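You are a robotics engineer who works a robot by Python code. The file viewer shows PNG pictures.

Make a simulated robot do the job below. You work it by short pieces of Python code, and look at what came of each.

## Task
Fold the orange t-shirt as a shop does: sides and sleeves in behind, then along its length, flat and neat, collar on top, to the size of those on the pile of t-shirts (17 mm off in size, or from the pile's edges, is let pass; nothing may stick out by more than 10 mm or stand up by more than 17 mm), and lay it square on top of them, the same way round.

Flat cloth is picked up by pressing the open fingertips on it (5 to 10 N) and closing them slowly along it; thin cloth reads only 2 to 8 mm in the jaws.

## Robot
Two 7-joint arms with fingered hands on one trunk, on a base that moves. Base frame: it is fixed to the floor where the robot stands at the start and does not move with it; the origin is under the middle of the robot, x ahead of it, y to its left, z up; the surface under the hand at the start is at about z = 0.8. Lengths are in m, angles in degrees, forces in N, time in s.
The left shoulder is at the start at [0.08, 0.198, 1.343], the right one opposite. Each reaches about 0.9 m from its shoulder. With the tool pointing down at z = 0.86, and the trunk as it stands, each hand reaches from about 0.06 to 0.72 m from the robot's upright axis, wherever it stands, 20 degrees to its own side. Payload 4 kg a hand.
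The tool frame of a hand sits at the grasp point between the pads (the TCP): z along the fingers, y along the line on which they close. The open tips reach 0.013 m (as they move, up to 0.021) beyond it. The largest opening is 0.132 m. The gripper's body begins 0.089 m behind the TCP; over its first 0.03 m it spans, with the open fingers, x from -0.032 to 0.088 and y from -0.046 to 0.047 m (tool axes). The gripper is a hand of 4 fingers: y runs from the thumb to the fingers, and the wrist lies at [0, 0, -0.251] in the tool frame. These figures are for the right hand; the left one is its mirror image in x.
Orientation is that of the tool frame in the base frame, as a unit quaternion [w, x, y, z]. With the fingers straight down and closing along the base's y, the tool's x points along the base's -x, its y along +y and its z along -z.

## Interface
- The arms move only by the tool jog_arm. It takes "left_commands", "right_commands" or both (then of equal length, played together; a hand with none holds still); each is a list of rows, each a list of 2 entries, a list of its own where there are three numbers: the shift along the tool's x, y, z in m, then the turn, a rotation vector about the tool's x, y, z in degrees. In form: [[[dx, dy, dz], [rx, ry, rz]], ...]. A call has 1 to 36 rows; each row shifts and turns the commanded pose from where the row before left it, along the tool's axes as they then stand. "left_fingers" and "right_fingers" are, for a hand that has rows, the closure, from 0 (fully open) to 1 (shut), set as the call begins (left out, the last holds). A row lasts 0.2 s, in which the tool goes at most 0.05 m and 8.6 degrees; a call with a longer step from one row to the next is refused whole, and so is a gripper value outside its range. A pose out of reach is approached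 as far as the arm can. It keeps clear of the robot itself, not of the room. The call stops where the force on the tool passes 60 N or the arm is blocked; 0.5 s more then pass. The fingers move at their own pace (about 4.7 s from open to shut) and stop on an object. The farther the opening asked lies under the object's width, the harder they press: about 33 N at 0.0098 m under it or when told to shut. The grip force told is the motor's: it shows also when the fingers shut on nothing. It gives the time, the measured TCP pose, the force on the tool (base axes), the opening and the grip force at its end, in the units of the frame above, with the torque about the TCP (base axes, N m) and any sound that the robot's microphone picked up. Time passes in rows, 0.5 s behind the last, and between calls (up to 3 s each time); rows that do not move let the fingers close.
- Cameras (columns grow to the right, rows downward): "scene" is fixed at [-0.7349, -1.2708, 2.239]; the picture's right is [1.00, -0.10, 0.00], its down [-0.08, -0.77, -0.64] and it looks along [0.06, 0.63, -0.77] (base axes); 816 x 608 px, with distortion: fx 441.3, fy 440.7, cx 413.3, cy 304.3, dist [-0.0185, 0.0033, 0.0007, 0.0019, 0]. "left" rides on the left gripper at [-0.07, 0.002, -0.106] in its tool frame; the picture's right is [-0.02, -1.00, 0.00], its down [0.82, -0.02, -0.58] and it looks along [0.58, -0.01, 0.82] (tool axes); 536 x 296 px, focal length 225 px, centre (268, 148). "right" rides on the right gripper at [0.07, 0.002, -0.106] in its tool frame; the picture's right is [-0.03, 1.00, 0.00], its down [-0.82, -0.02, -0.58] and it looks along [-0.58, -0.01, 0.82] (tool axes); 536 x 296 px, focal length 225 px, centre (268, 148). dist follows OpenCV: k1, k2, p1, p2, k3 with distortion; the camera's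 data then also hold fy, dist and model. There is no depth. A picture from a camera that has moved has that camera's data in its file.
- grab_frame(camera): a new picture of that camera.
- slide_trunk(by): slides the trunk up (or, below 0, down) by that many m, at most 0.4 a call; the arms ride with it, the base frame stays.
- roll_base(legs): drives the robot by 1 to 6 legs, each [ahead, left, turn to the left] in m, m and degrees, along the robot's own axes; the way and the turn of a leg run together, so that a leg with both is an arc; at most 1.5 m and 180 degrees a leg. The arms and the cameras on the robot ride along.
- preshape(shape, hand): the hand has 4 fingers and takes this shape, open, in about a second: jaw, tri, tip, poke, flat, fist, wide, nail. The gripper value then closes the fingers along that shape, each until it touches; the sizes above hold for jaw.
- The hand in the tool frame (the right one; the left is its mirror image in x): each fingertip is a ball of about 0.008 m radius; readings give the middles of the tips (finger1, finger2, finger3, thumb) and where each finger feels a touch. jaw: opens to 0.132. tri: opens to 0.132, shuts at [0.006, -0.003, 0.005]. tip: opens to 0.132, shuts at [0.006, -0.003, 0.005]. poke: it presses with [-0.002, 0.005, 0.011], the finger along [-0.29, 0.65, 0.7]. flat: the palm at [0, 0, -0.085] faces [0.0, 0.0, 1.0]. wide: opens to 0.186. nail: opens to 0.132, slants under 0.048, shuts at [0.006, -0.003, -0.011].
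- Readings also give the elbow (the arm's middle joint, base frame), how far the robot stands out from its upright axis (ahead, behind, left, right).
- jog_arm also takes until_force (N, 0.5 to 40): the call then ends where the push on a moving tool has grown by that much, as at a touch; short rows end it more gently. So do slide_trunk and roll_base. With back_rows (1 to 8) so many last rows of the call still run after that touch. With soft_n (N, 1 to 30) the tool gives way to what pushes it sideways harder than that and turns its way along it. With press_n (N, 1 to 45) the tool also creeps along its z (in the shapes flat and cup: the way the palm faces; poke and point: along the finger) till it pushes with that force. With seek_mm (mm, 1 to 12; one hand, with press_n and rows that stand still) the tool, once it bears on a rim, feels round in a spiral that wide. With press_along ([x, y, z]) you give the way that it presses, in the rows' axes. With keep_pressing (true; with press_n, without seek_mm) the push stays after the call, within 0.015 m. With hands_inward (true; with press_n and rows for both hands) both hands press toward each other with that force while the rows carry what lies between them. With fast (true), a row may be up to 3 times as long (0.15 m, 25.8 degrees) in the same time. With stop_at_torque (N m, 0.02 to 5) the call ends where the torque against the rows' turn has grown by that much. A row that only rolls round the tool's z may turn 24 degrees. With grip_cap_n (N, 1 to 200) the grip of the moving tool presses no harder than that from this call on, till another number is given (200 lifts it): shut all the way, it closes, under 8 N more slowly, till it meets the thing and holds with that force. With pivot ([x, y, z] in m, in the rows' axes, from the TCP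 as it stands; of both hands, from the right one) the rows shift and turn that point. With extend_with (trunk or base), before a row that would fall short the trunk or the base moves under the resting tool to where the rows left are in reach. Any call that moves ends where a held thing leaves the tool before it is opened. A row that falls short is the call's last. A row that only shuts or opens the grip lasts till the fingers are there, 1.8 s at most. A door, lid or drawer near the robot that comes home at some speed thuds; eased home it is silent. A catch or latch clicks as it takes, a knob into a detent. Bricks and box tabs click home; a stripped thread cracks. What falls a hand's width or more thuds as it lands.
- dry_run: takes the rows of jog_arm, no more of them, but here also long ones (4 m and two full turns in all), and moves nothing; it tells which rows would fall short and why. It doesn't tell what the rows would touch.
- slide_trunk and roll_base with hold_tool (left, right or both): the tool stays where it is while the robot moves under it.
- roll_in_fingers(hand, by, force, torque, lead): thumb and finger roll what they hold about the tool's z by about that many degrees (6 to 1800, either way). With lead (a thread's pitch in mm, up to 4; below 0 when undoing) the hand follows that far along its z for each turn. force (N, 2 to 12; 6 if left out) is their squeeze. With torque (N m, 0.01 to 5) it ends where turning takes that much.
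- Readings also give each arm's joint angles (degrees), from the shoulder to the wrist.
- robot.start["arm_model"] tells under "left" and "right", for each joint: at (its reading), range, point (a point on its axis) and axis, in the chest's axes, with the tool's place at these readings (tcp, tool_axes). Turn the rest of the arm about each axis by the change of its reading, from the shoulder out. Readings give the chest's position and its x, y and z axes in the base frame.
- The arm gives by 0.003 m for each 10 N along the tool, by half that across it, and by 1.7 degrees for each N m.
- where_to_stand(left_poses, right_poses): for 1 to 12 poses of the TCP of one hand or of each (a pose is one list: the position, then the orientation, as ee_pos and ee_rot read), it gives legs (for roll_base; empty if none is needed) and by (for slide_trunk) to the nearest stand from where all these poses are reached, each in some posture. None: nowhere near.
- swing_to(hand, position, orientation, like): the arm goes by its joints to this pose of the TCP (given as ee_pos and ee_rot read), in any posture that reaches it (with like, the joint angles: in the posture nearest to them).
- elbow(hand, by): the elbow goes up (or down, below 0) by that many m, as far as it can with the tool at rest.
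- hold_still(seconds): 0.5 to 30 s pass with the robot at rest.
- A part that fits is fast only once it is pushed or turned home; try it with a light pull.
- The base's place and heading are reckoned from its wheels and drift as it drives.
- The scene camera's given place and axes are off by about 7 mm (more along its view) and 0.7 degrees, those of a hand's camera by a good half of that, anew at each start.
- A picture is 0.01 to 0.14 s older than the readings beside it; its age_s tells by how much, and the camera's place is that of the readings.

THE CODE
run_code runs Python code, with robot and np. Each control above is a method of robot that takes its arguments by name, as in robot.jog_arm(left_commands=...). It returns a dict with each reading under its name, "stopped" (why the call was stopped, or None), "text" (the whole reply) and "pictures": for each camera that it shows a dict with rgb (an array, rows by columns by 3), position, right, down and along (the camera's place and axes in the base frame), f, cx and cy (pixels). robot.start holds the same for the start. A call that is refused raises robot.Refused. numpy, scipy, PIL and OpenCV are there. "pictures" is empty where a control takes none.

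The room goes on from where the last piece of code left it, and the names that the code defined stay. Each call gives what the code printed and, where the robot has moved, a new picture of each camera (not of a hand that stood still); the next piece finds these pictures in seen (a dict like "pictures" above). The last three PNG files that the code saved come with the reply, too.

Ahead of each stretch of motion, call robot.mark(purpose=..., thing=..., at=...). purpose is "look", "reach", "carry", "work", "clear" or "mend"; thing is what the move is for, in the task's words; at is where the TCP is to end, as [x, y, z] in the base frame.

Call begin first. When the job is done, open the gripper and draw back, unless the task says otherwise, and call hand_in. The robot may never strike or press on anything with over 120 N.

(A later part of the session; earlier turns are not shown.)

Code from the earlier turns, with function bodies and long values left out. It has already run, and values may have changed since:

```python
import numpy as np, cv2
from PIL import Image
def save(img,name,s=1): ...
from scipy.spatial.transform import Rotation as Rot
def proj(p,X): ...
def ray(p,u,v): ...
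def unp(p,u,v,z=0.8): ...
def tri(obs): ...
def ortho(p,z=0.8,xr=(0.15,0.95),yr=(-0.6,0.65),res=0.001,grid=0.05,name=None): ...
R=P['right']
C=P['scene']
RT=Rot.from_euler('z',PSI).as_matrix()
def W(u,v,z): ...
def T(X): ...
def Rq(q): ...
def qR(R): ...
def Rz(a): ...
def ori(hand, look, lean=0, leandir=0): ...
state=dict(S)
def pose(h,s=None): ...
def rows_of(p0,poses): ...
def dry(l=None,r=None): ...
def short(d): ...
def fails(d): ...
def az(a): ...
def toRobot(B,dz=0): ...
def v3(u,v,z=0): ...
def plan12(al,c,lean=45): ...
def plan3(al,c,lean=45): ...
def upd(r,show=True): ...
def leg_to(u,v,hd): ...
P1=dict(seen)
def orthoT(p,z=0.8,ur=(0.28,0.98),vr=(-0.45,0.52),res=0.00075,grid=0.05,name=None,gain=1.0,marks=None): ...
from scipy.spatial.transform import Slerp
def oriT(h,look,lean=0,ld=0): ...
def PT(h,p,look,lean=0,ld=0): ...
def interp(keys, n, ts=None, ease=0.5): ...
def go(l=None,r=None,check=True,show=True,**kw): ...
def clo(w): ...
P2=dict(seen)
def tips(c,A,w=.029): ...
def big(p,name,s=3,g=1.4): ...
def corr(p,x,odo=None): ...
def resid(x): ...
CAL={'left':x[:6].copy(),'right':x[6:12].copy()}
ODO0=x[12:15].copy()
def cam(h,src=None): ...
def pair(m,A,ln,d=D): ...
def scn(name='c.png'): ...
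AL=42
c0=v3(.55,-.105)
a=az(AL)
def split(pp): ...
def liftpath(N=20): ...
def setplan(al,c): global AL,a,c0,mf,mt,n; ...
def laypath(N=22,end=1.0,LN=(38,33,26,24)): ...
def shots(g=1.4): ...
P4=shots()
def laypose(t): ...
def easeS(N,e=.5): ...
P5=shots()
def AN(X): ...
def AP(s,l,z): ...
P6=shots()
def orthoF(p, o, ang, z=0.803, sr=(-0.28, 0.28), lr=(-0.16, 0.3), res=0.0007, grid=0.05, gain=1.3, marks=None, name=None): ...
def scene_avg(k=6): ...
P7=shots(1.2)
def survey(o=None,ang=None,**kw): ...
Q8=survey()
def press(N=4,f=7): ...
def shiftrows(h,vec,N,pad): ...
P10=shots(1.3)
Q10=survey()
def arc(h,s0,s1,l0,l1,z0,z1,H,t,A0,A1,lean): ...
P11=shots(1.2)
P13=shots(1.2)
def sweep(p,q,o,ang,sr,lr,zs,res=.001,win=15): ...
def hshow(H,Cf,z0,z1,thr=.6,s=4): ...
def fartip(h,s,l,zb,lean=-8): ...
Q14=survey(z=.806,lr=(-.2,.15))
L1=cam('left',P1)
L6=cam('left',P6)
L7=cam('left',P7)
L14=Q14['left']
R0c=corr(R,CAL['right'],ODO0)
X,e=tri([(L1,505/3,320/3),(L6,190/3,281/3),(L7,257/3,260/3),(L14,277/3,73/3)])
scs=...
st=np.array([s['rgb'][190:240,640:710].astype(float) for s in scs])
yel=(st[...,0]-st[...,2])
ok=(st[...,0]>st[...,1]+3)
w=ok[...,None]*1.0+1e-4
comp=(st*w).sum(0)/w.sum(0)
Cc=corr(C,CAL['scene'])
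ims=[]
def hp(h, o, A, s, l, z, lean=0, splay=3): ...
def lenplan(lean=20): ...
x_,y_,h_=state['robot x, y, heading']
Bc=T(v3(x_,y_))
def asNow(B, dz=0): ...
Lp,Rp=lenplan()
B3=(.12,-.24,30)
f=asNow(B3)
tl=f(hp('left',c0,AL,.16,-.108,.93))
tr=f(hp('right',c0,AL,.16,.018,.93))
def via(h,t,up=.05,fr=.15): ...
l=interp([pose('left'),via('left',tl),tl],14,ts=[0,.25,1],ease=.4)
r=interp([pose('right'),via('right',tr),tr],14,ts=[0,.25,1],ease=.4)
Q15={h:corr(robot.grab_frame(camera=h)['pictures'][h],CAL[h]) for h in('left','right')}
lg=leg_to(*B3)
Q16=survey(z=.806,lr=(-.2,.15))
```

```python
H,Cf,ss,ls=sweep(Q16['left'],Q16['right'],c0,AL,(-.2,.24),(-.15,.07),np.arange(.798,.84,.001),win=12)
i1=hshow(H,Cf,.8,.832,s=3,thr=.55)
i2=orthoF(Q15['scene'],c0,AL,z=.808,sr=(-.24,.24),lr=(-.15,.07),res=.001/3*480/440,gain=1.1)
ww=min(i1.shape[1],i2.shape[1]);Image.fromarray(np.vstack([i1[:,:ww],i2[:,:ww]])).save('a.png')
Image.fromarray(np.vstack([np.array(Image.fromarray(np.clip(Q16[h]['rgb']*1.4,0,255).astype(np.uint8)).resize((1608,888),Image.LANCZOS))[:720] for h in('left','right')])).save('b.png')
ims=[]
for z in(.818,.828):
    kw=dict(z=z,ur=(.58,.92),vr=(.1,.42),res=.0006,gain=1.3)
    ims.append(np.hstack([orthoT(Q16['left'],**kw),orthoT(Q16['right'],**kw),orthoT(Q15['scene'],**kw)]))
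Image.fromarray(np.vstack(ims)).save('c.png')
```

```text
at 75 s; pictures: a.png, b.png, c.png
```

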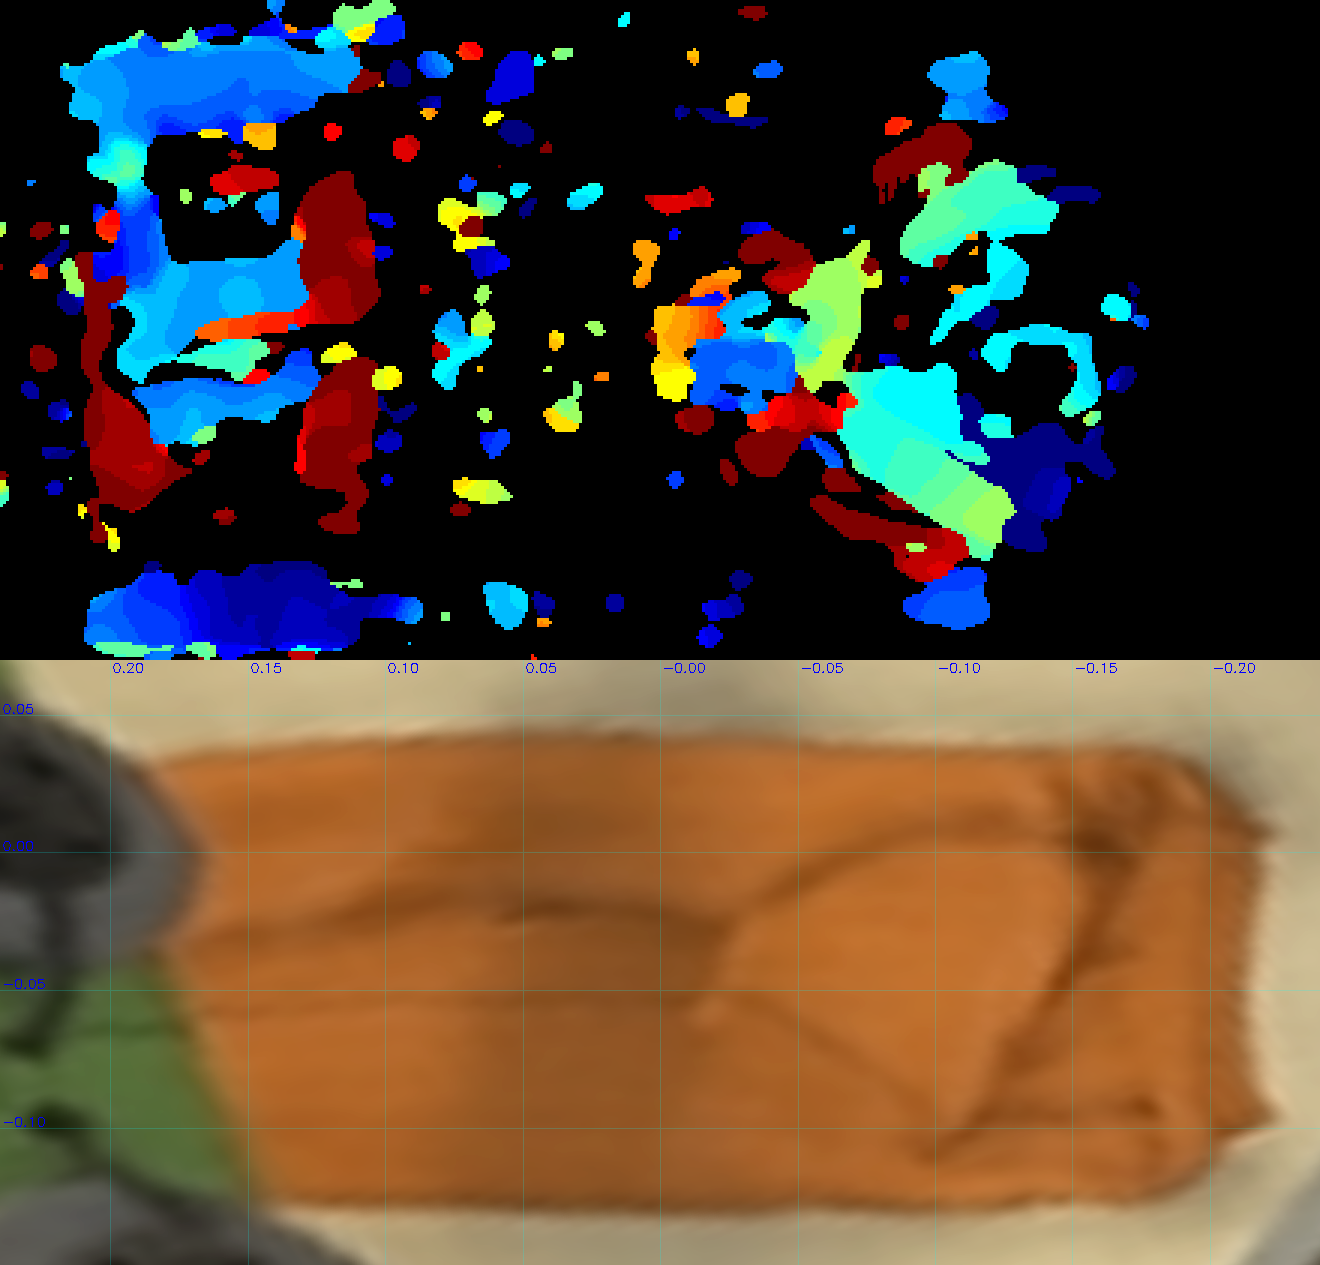

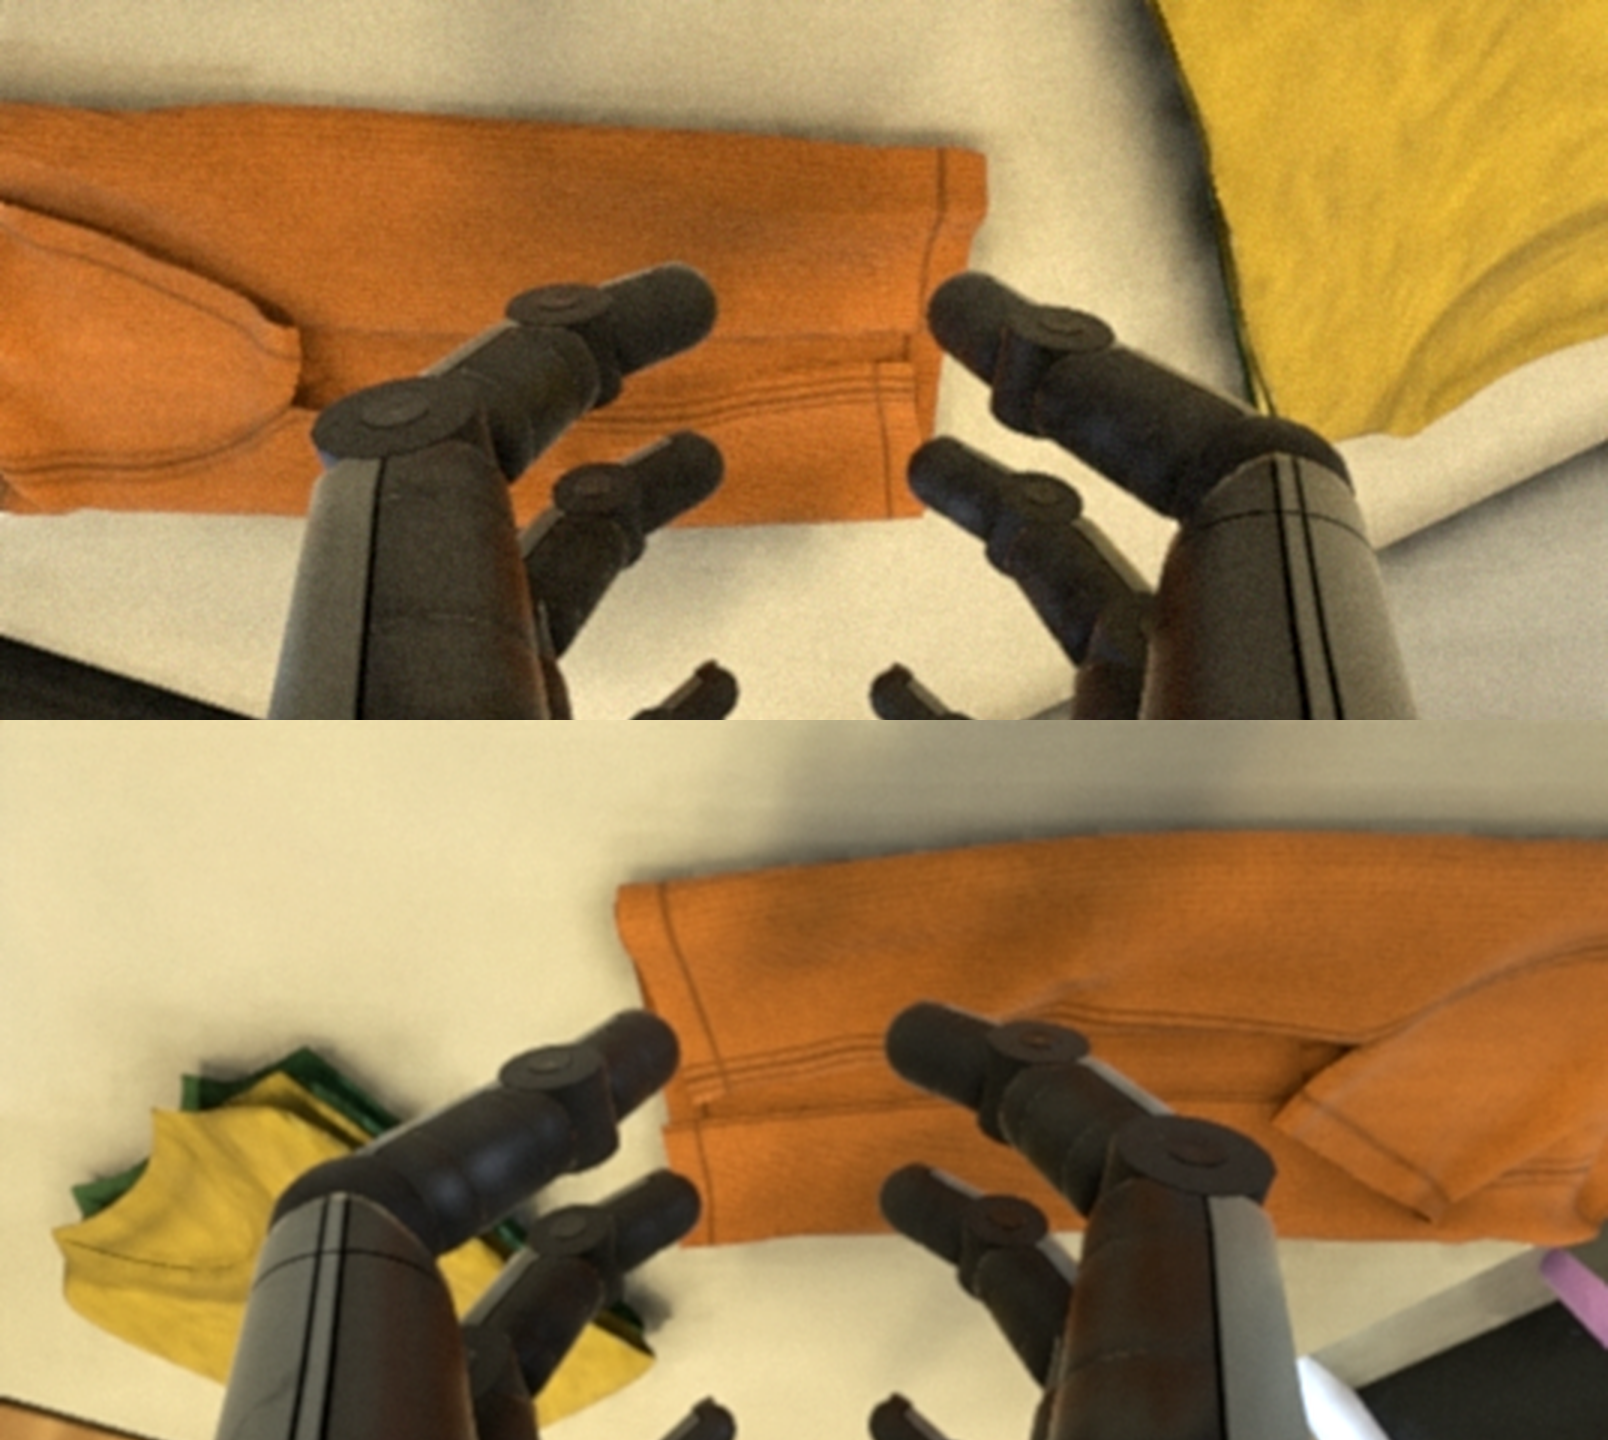

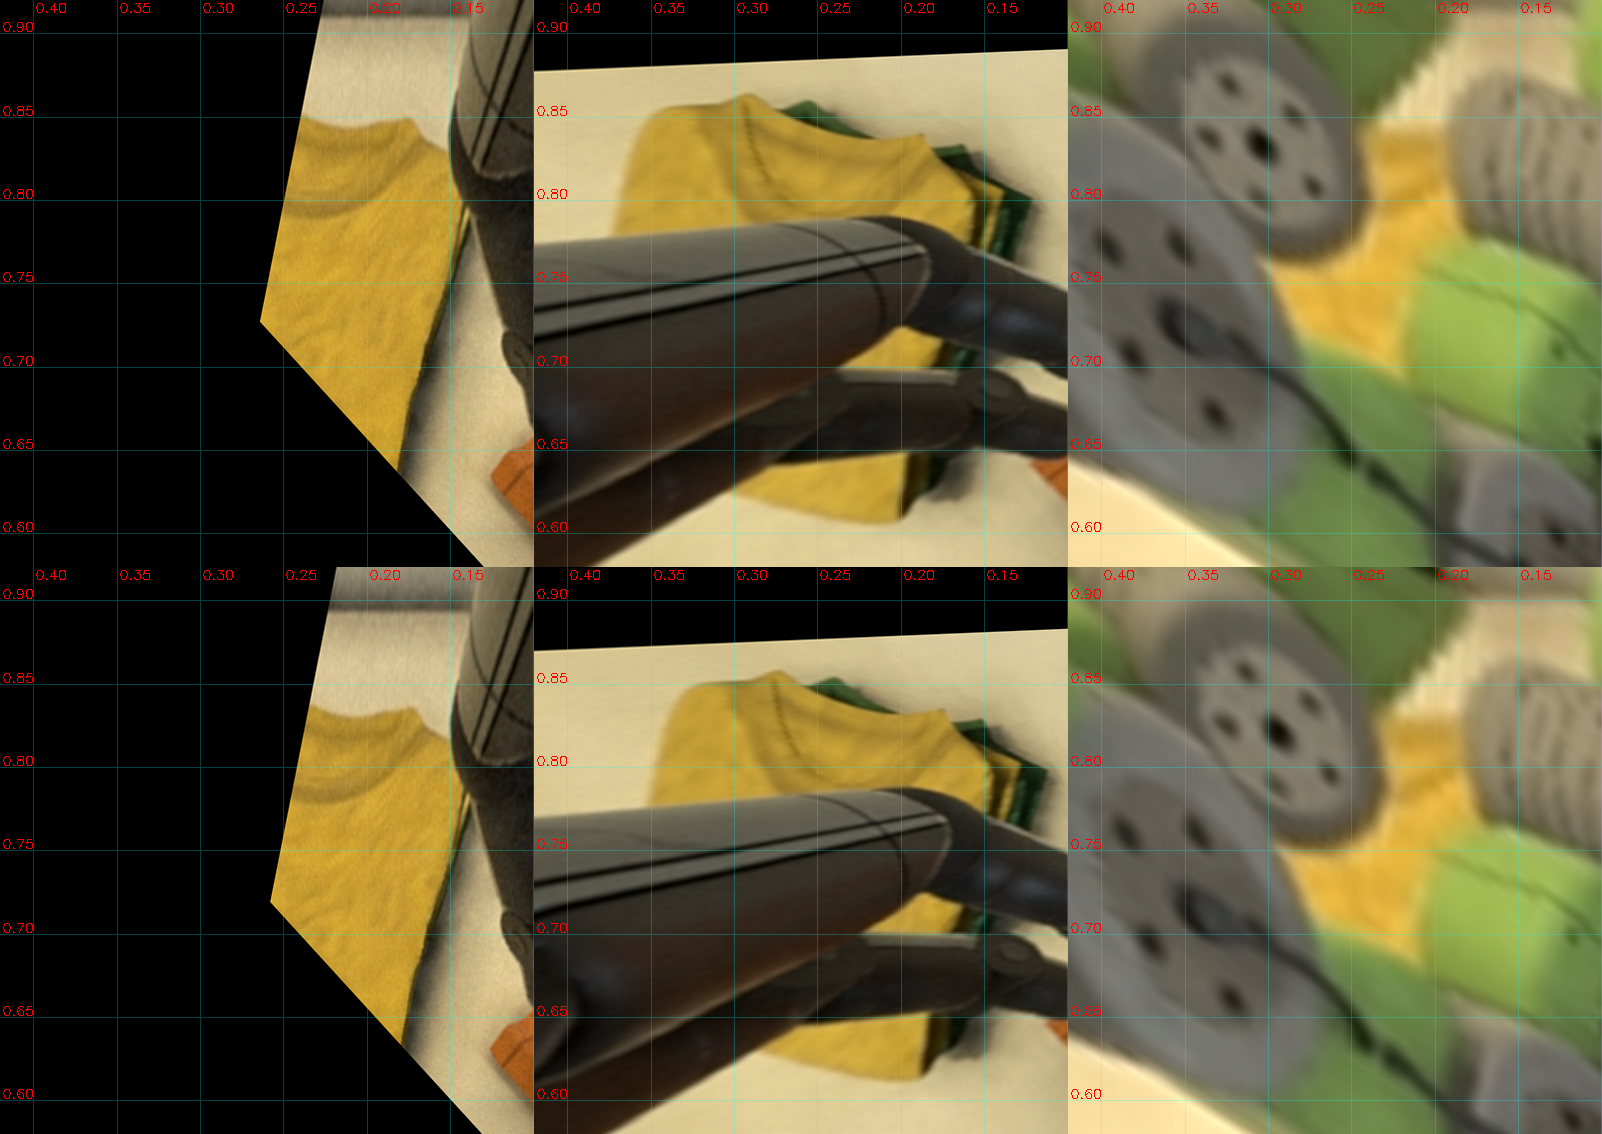

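```python
l=interp([pose('left'),hp('left',c0,AL,.182,-.101,.821)],7,ease=.8)
r=interp([pose('right'),hp('right',c0,AL,.181,.007,.821)],7,ease=.8)
robot.mark(purpose='reach',thing='orange t-shirt',at=r[-1][0].tolist())
go(l,r);press(4)
Q17={h:corr(robot.grab_frame(camera=h)['pictures'][h],CAL[h]) for h in('left','right')}
big(Q17['right'],'a.png',g=1.3);big(Q17['left'],'b.png',g=1.3)
print(AN(np.array(state['left_ee_pos'])),AN(np.array(state['right_ee_pos'])))
```

```text
t 77.0 stopped: None base [0.16, -0.2244, 39.7] trunk [-0.703, 0.137]
  left uvz [0.6294 0.0869 0.821 ] F [-0.5, -1.1, 2.2] w 0.0382 grip 0.1 J [-16.9, 33.9, 11.1, 54.9, 140.9, 121.6, -15.0]
  right uvz [0.6972 0.0029 0.8227] F [-1.8, -0.4, 1.7] w 0.038 grip 0.0 J [-10.9, 28.6, 31.5, 33.9, 144.6, 114.9, -36.2]
t 78.3 stopped: None base [0.1599, -0.2244, 39.7] trunk [-0.703, 0.137]
  left uvz [0.6297 0.0866 0.8179] F [-1.2, -0.8, 6.0] w 0.0377 grip 0.0 J [-17.0, 34.1, 10.5, 54.5, 141.4, 120.5, -14.4]
  right uvz [0.6969 0.0034 0.8192] F [-0.1, -0.8, 5.4] w 0.0382 grip 0.1 J [-11.0, 29.1, 30.6, 33.7, 145.1, 114.0, -35.6]
[ 0.1823 -0.101   0.8179] [0.1803 0.0059 0.8192]
at 78 s; pictures: scene, right, left, a.png, b.png
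```

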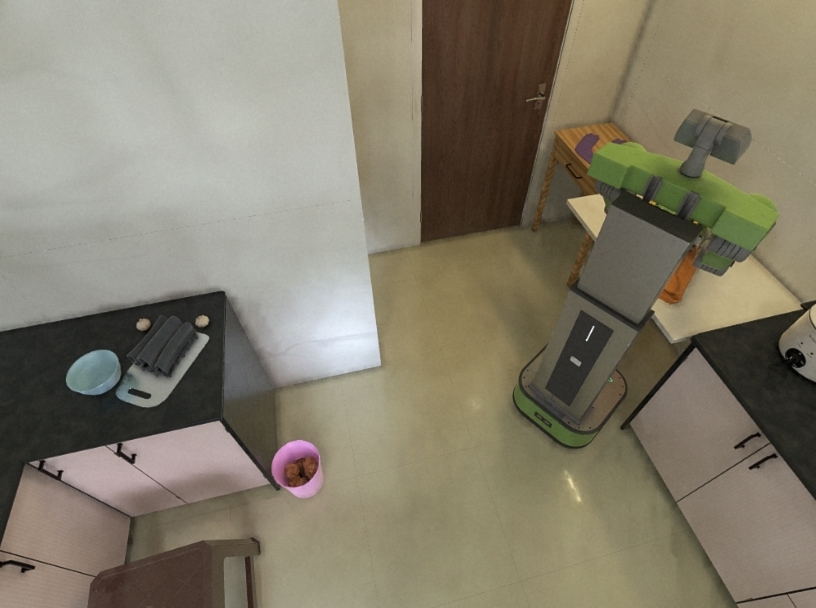

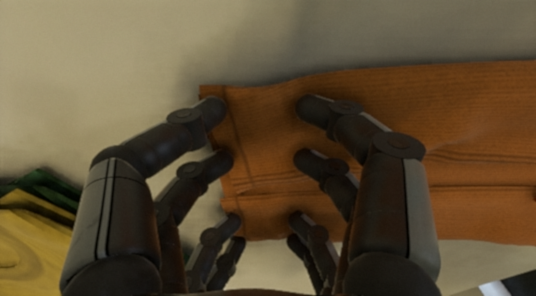

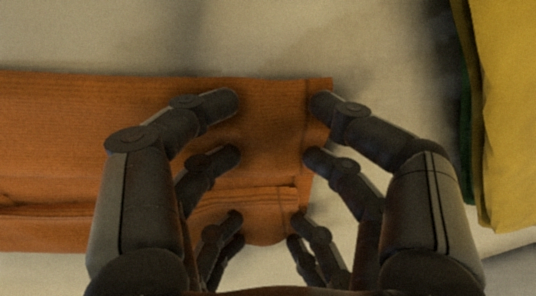

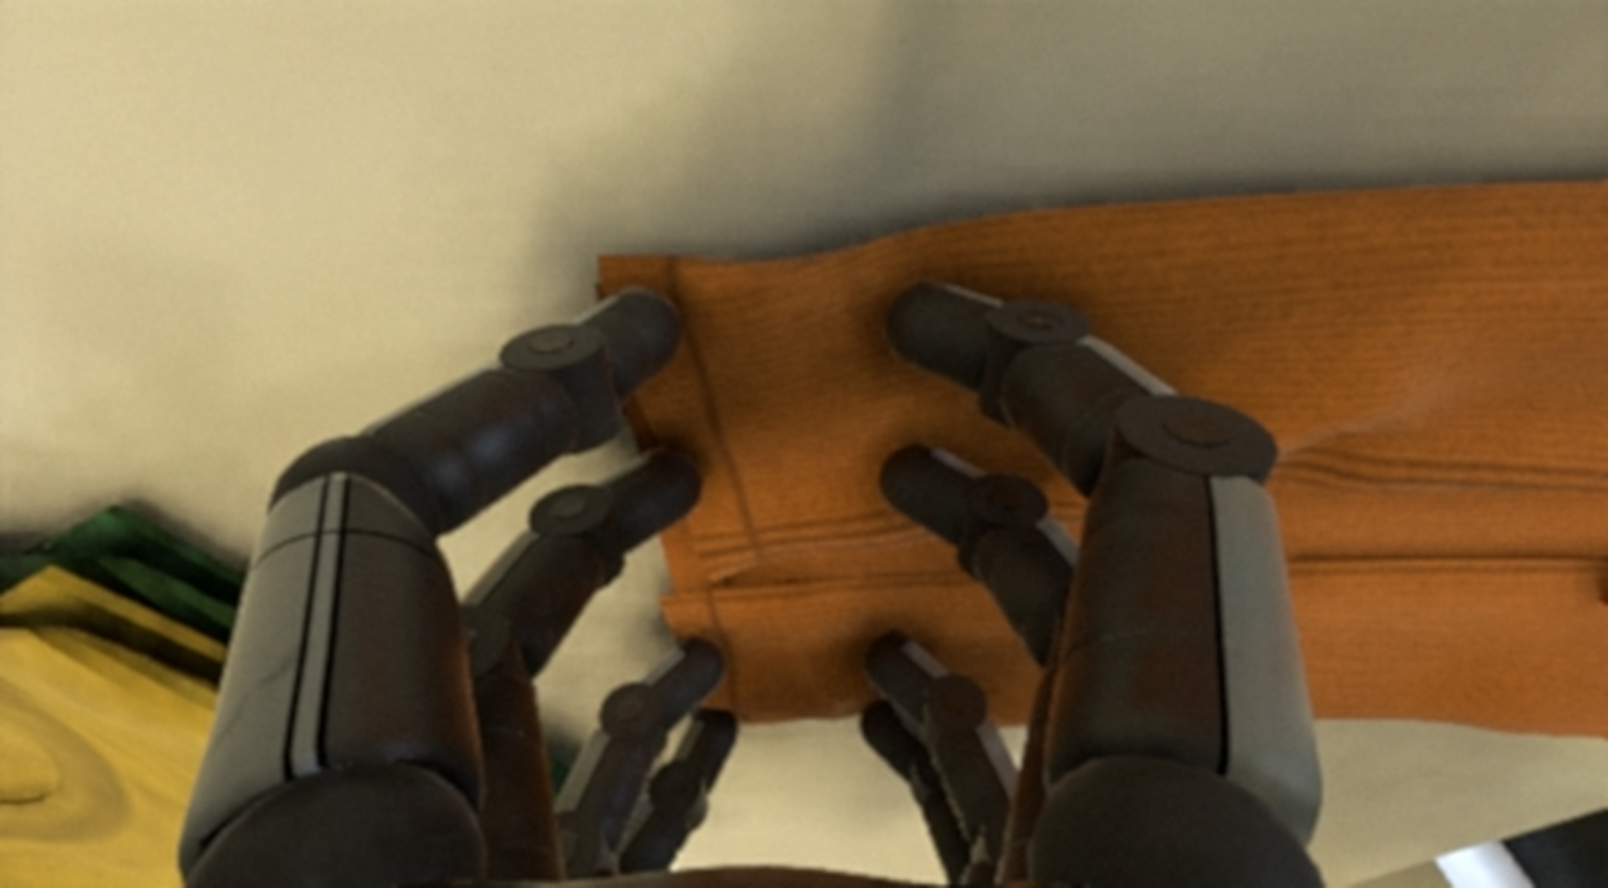

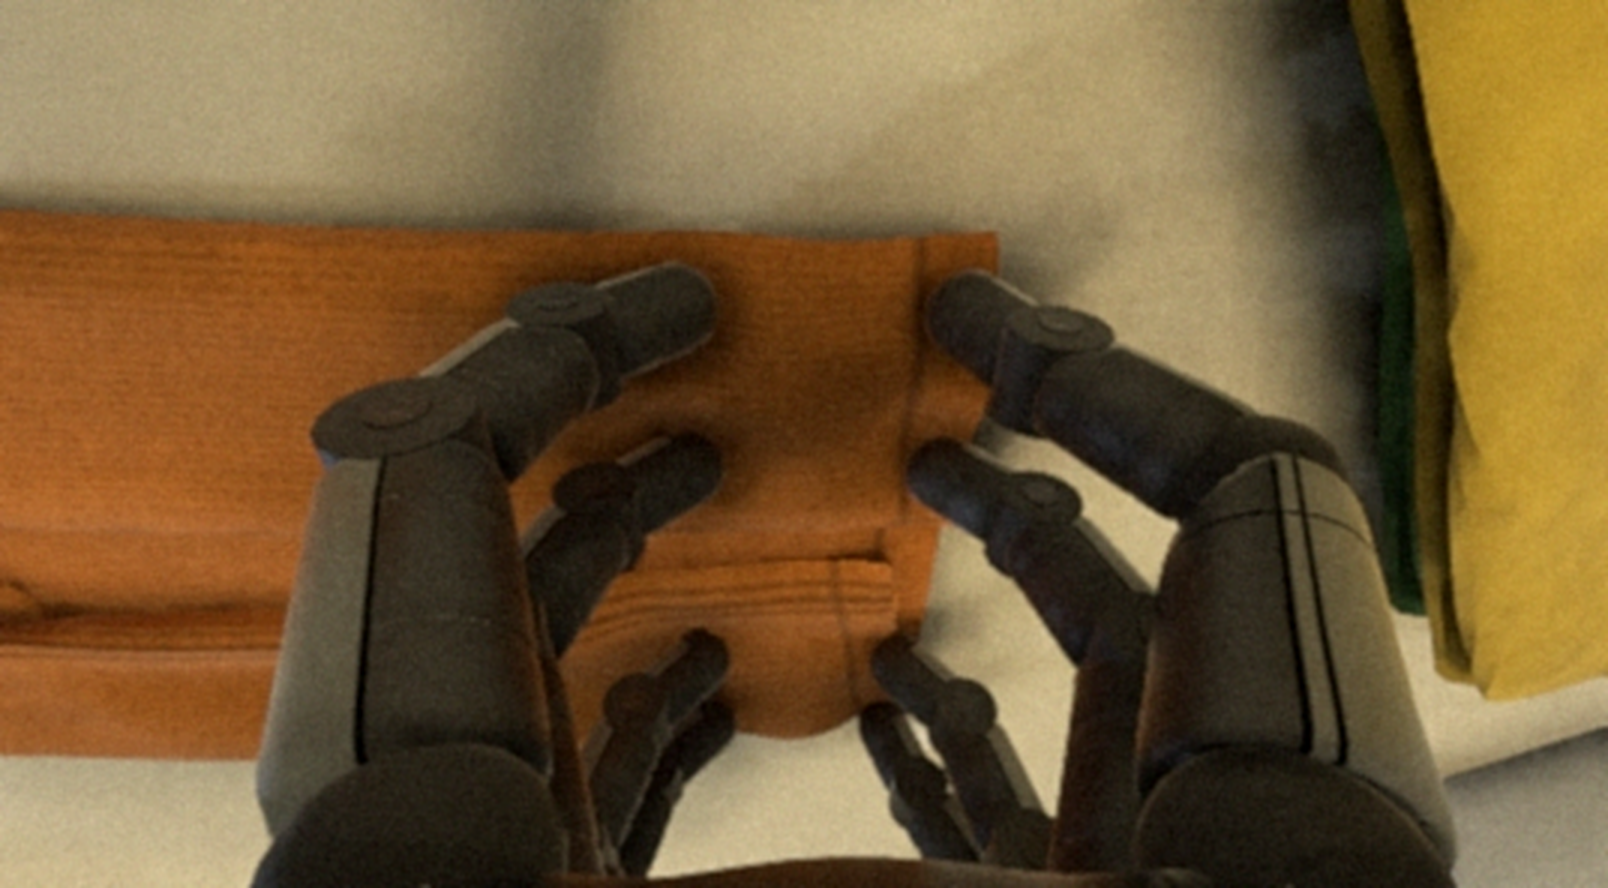

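```python
robot.mark(purpose='work',thing='orange t-shirt',at=state['right_ee_pos'])
res=upd(robot.jog_arm(left_commands=shiftrows('left',-.016*a,7,2),right_commands=shiftrows('right',-.016*a,7,2),left_fingers=1,right_fingers=1,press_n=8))
print(res['left_fingertips'],res['right_fingertips'])
Q18={h:corr(robot.grab_frame(camera=h)['pictures'][h],CAL[h]) for h in('left','right')}
def two(Q,name,g=1.3,rows=(0,888),cols=(0,1608)):
    Image.fromarray(np.vstack([np.array(Image.fromarray(np.clip(Q[h]['rgb']*g,0,255).astype(np.uint8)).resize((1608,888),Image.LANCZOS))[rows[0]:rows[1],cols[0]:cols[1]] for h in('left','right')])).save(name)
two(Q18,'a.png',rows=(100,800))
eL=AN(np.array(state['left_ee_pos']));eR=AN(np.array(state['right_ee_pos']));print(eL,eR)
def foldpose(t,send=-.160,Hh=.135,lean=20):
    th=np.pi*t;w=(1-np.cos(th))/2;out=[]
    for h,e in(('left',eL),('right',eR)):
        out.append(hp(h,c0,AL,e[0]+(send-e[0])*(.75*w+.25*t),e[1]+.002*t,e[2]+(.84-e[2])*t+Hh*np.sin(th),lean*t))
    return out
l,r=split([foldpose(.3*t) for t in easeS(8,.6)])
robot.mark(purpose='work',thing='orange t-shirt',at=foldpose(1)[1][0].tolist())
go(l,r)
def grab2(): return {h:corr(robot.grab_frame(camera=h)['pictures'][h],CAL[h]) for h in('left','right')}
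Q19=grab2();two(Q19,'b.png',rows=(0,750))
```

```text
t 80.6 stopped: None base [0.1599, -0.2244, 39.7] trunk [-0.703, 0.137]
  left uvz [0.6174 0.0764 0.8183] F [-0.8, 0.5, 8.1] w 0.0 grip 33.1 J [-17.7, 30.0, 12.8, 58.5, 139.7, 123.5, -15.2]
  right uvz [ 0.6857 -0.0061  0.8188] F [-0.3, 0.9, 8.5] w 0.0031 grip 33.1 J [-11.1, 23.7, 34.5, 37.0, 143.7, 116.5, -36.9]
[[-0.0182, 0.0086, 0.0062], [0.0177, 0.0067, 0.0047], [0.0183, -0.0098, 0.0061], [-0.0179, -0.0075, 0.0055]] [[0.018, 0.0063, 0.0051], [-0.018, 0.0056, 0.0066], [-0.0177, -0.0109, 0.0069], [0.0173, -0.011, 0.005]]
[ 0.1663 -0.1011  0.8183] [0.1656 0.006  0.8188]
t 83.9 stopped: None base [0.16, -0.2244, 39.7] trunk [-0.703, 0.137]
  left uvz [0.5598 0.0278 0.9307] F [-0.2, -1.3, 1.0] w 0.0 grip 33.5 J [-23.5, 5.7, 44.0, 72.8, 112.1, 156.6, -35.1]
  right uvz [ 0.6278 -0.0564  0.9305] F [-1.7, 0.0, 0.0] w 0.0031 grip 33.3 J [-10.9, -6.6, 68.2, 54.1, 127.8, 142.1, -53.0]
at 84 s; pictures: scene, right, left, a.png, b.png
```

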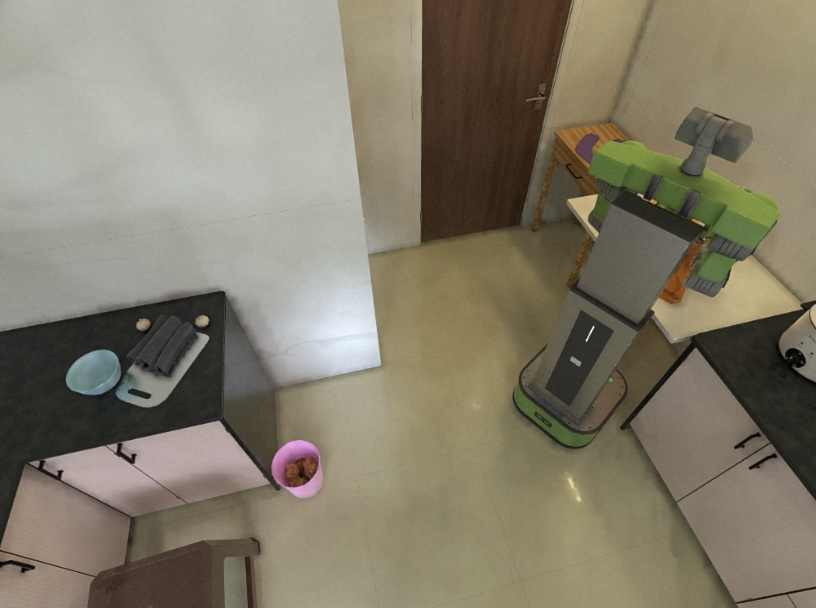

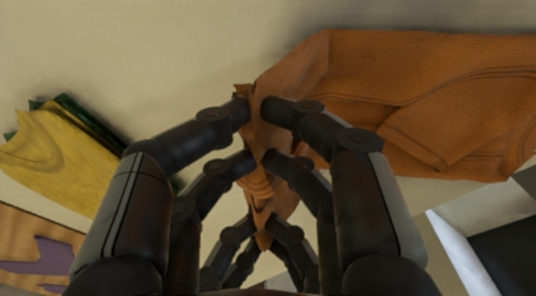

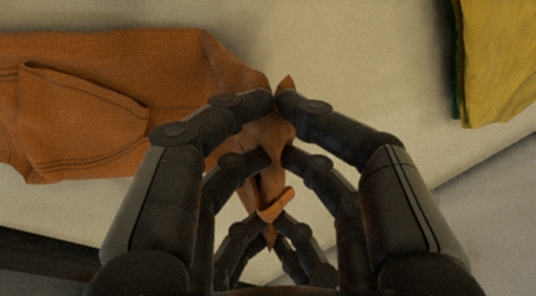

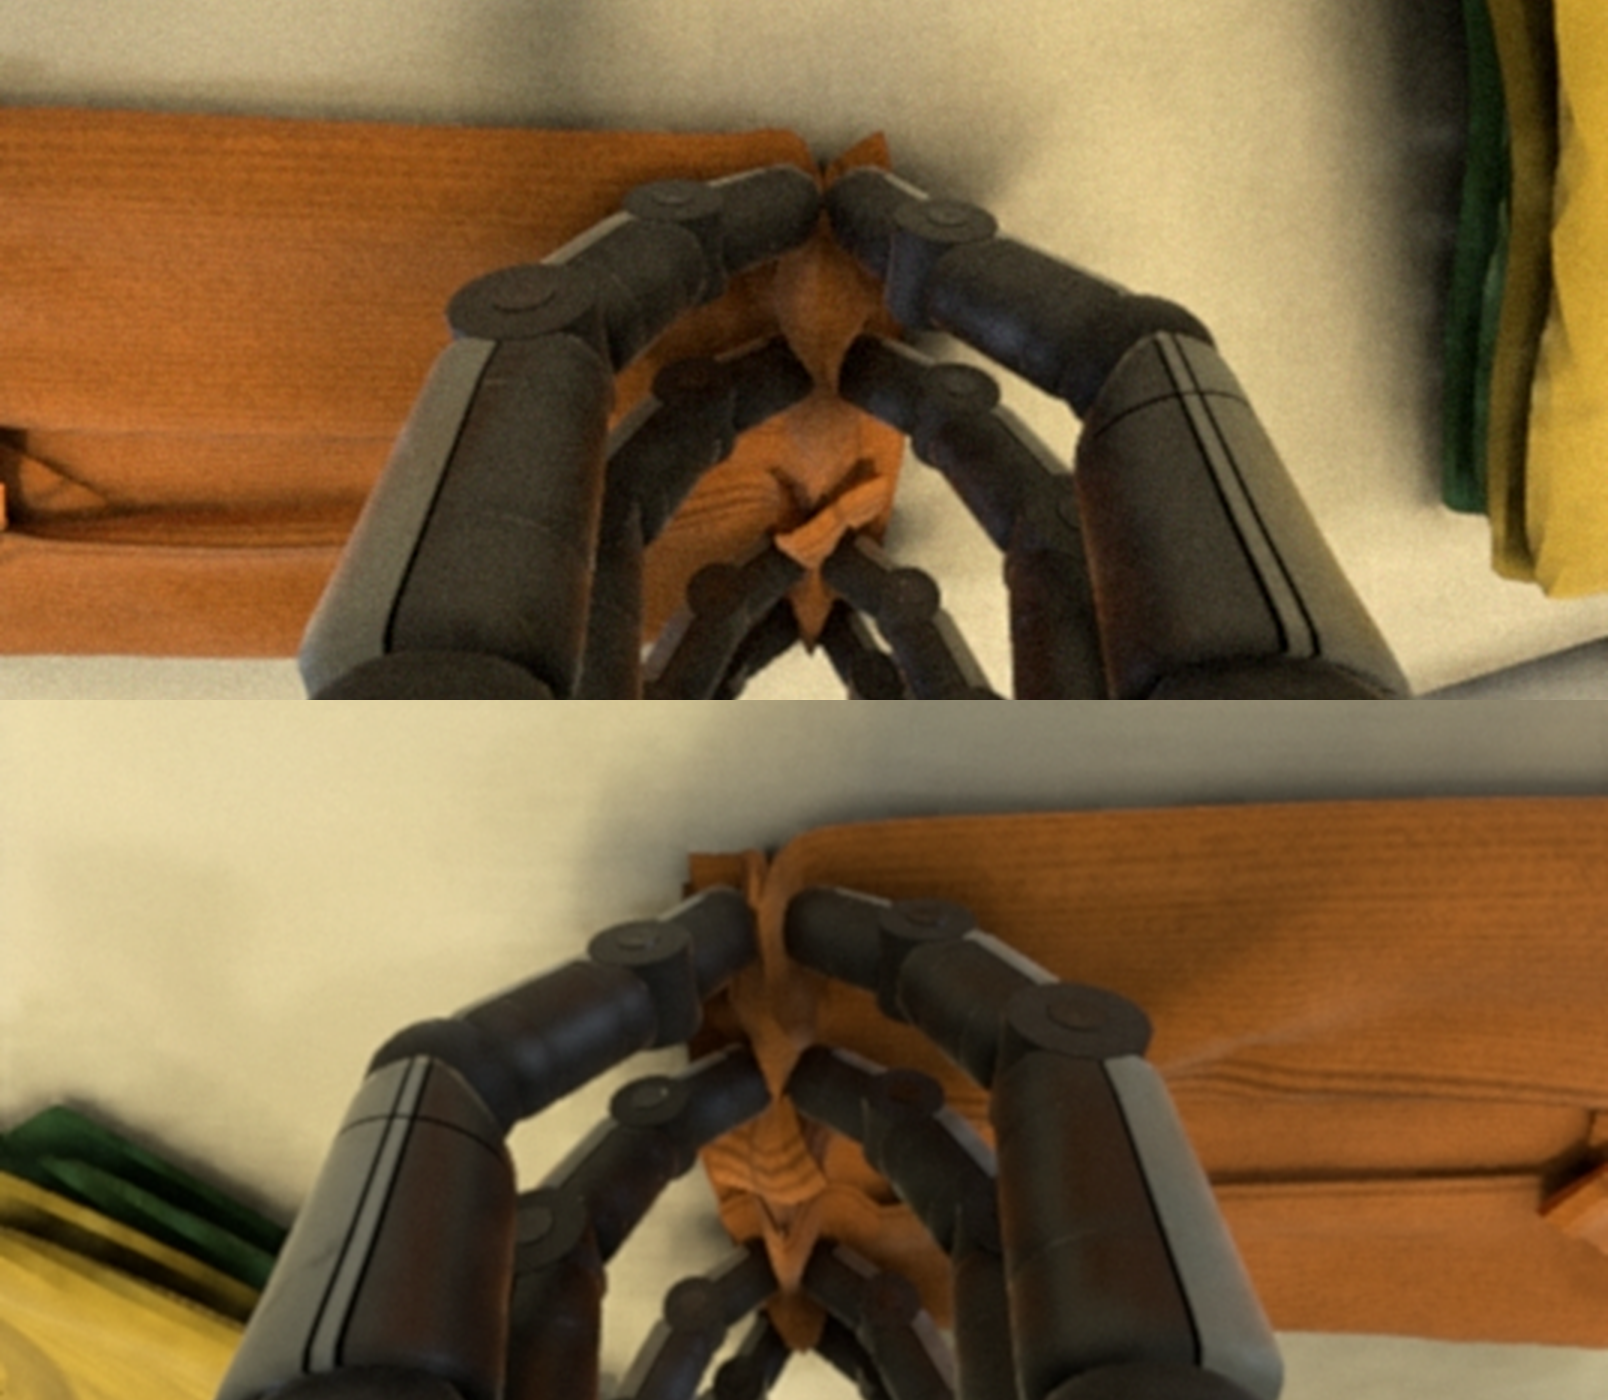

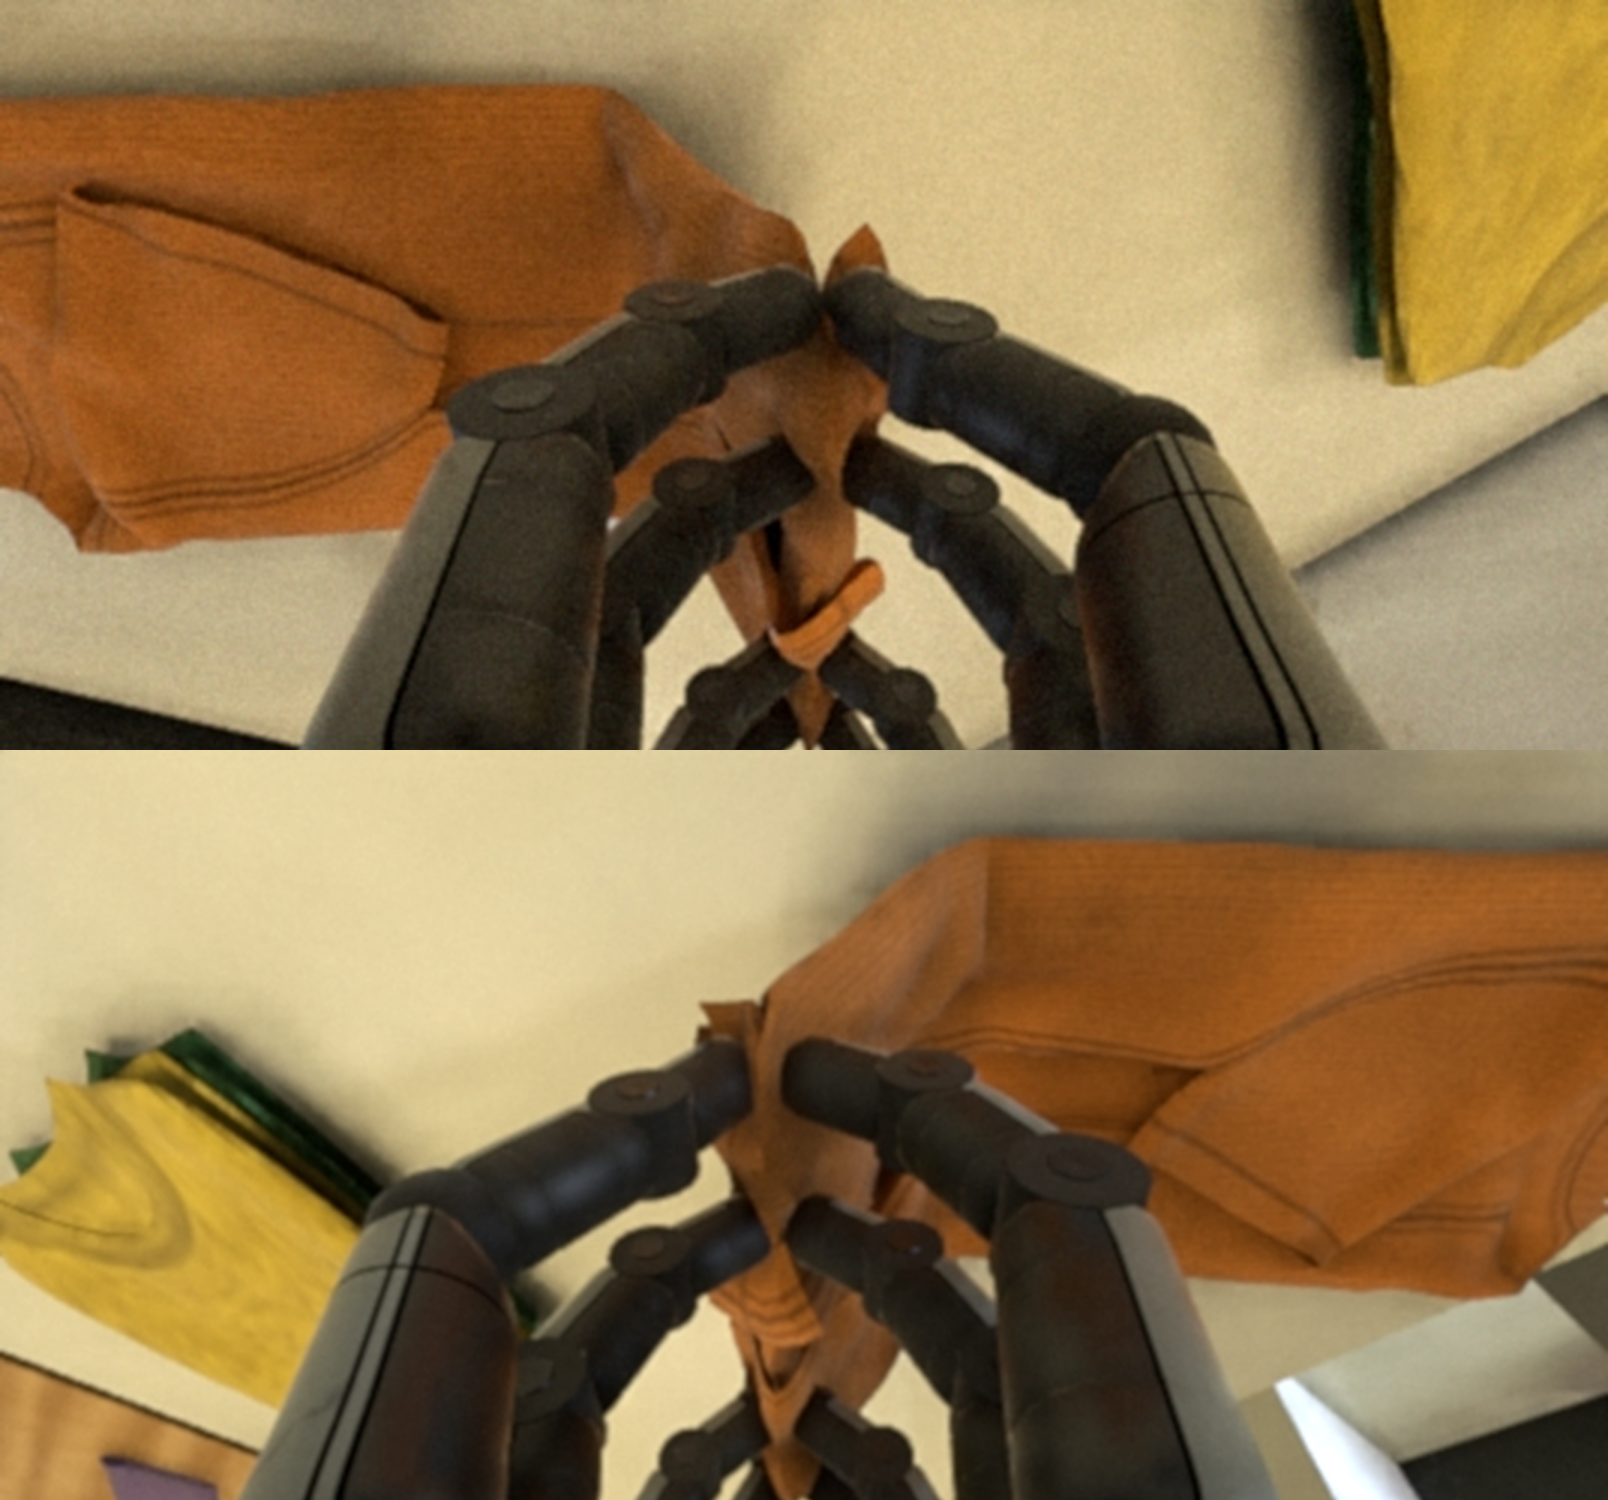

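```python
Image.fromarray(np.vstack([orthoF(Q19[h],c0,AL,z=.807,sr=(-.26,.2),lr=(-.17,.09),res=.0004,gain=1.2) for h in('left','right')])).save('a.png')
print(AN(np.array(state['left_ee_pos'])),AN(np.array(state['right_ee_pos'])))
```

```text
[ 0.091  -0.1009  0.9307] [0.0889 0.0073 0.9305]
at 84 s; pictures: a.png
```

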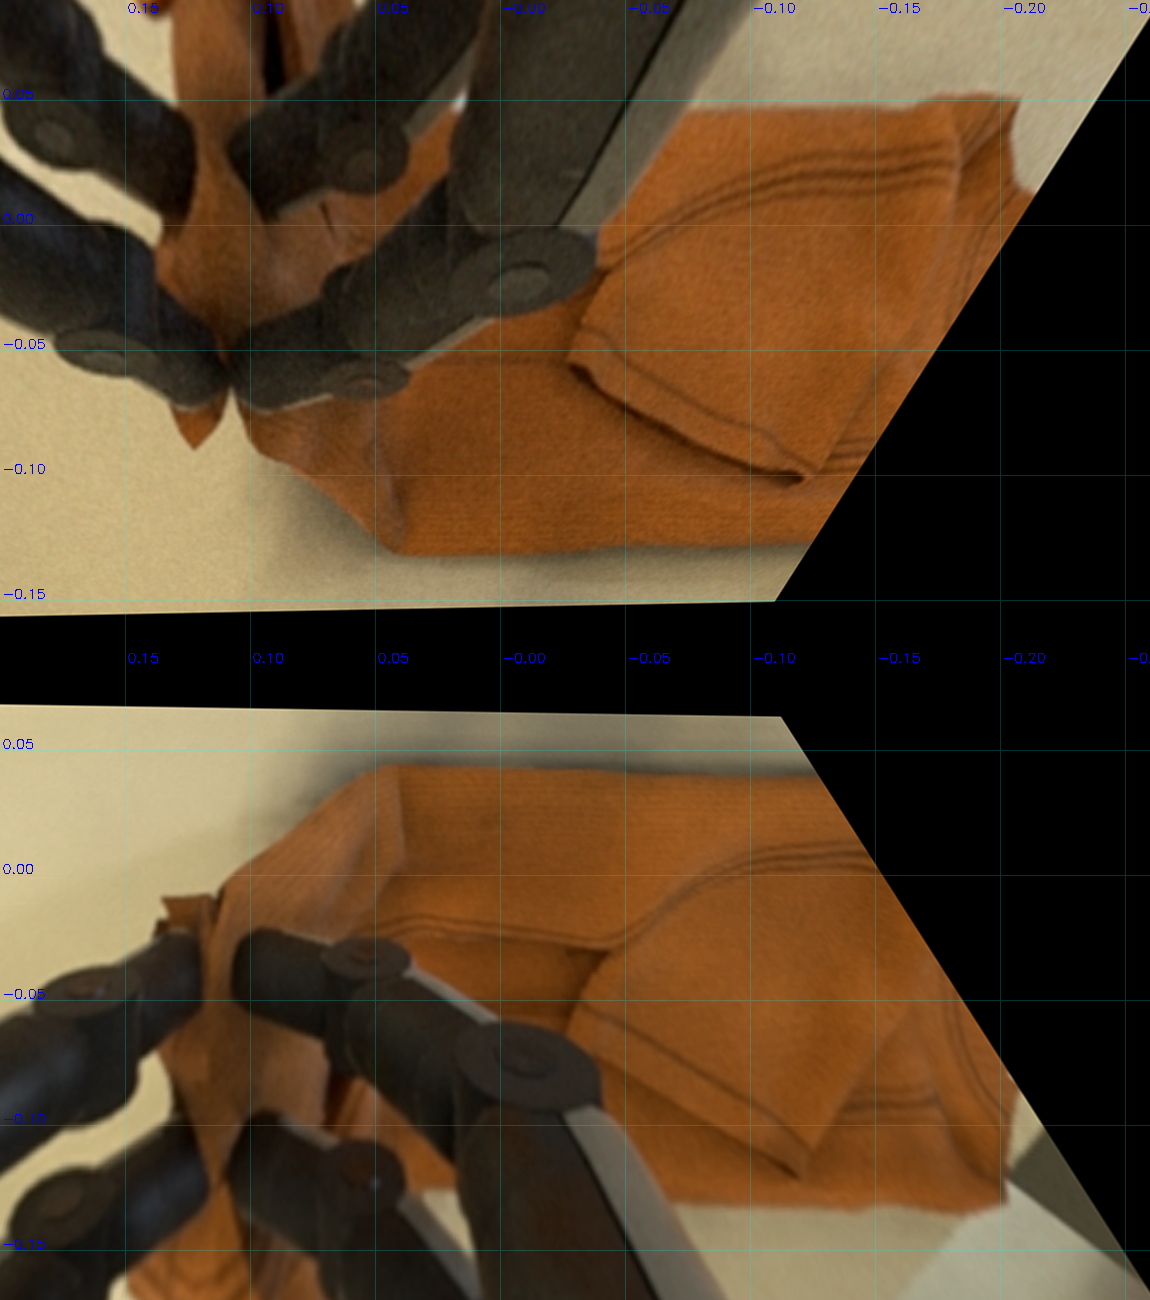

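```python
def both(s,z,lean,dl=0): return hp('left',c0,AL,s,-.1005+dl,z,lean),hp('right',c0,AL,s-.001,.0075+dl,z,lean)
ks=[both(.022,.975,9),both(-.05,.957,13),both(-.115,.905,17),both(-.152,.853,20,.001)]
tsf=[0,.28,.52,.79,1]
l=interp([pose('left')]+[k[0] for k in ks],18,ts=tsf,ease=.6);r=interp([pose('right')]+[k[1] for k in ks],18,ts=tsf,ease=.6)
robot.mark(purpose='work',thing='orange t-shirt',at=r[-1][0].tolist())
go(l,r)
Q20=grab2();two(Q20,'a.png',rows=(0,750))
Image.fromarray(np.vstack([orthoF(Q20[h],c0,AL,z=.807,sr=(-.28,.1),lr=(-.17,.09),res=.0004,gain=1.2) for h in('left','right')])).save('b.png')
```

```text
t 88.8 stopped: None base [0.1599, -0.2245, 39.7] trunk [-0.703, 0.137]
  left uvz [ 0.374  -0.1287  0.8528] F [2.0, -2.2, 2.4] w 0.0 grip 32.9 J [-64.1, -25.4, 26.5, 116.9, 107.7, 138.9, 12.0]
  right uvz [ 0.4444 -0.2123  0.8523] F [-1.5, -1.0, 0.1] w 0.0031 grip 32.8 J [-14.2, -49.7, 25.1, 134.1, 146.9, 107.9, -29.8]
at 90 s; pictures: scene, right, left, a.png, b.png
```

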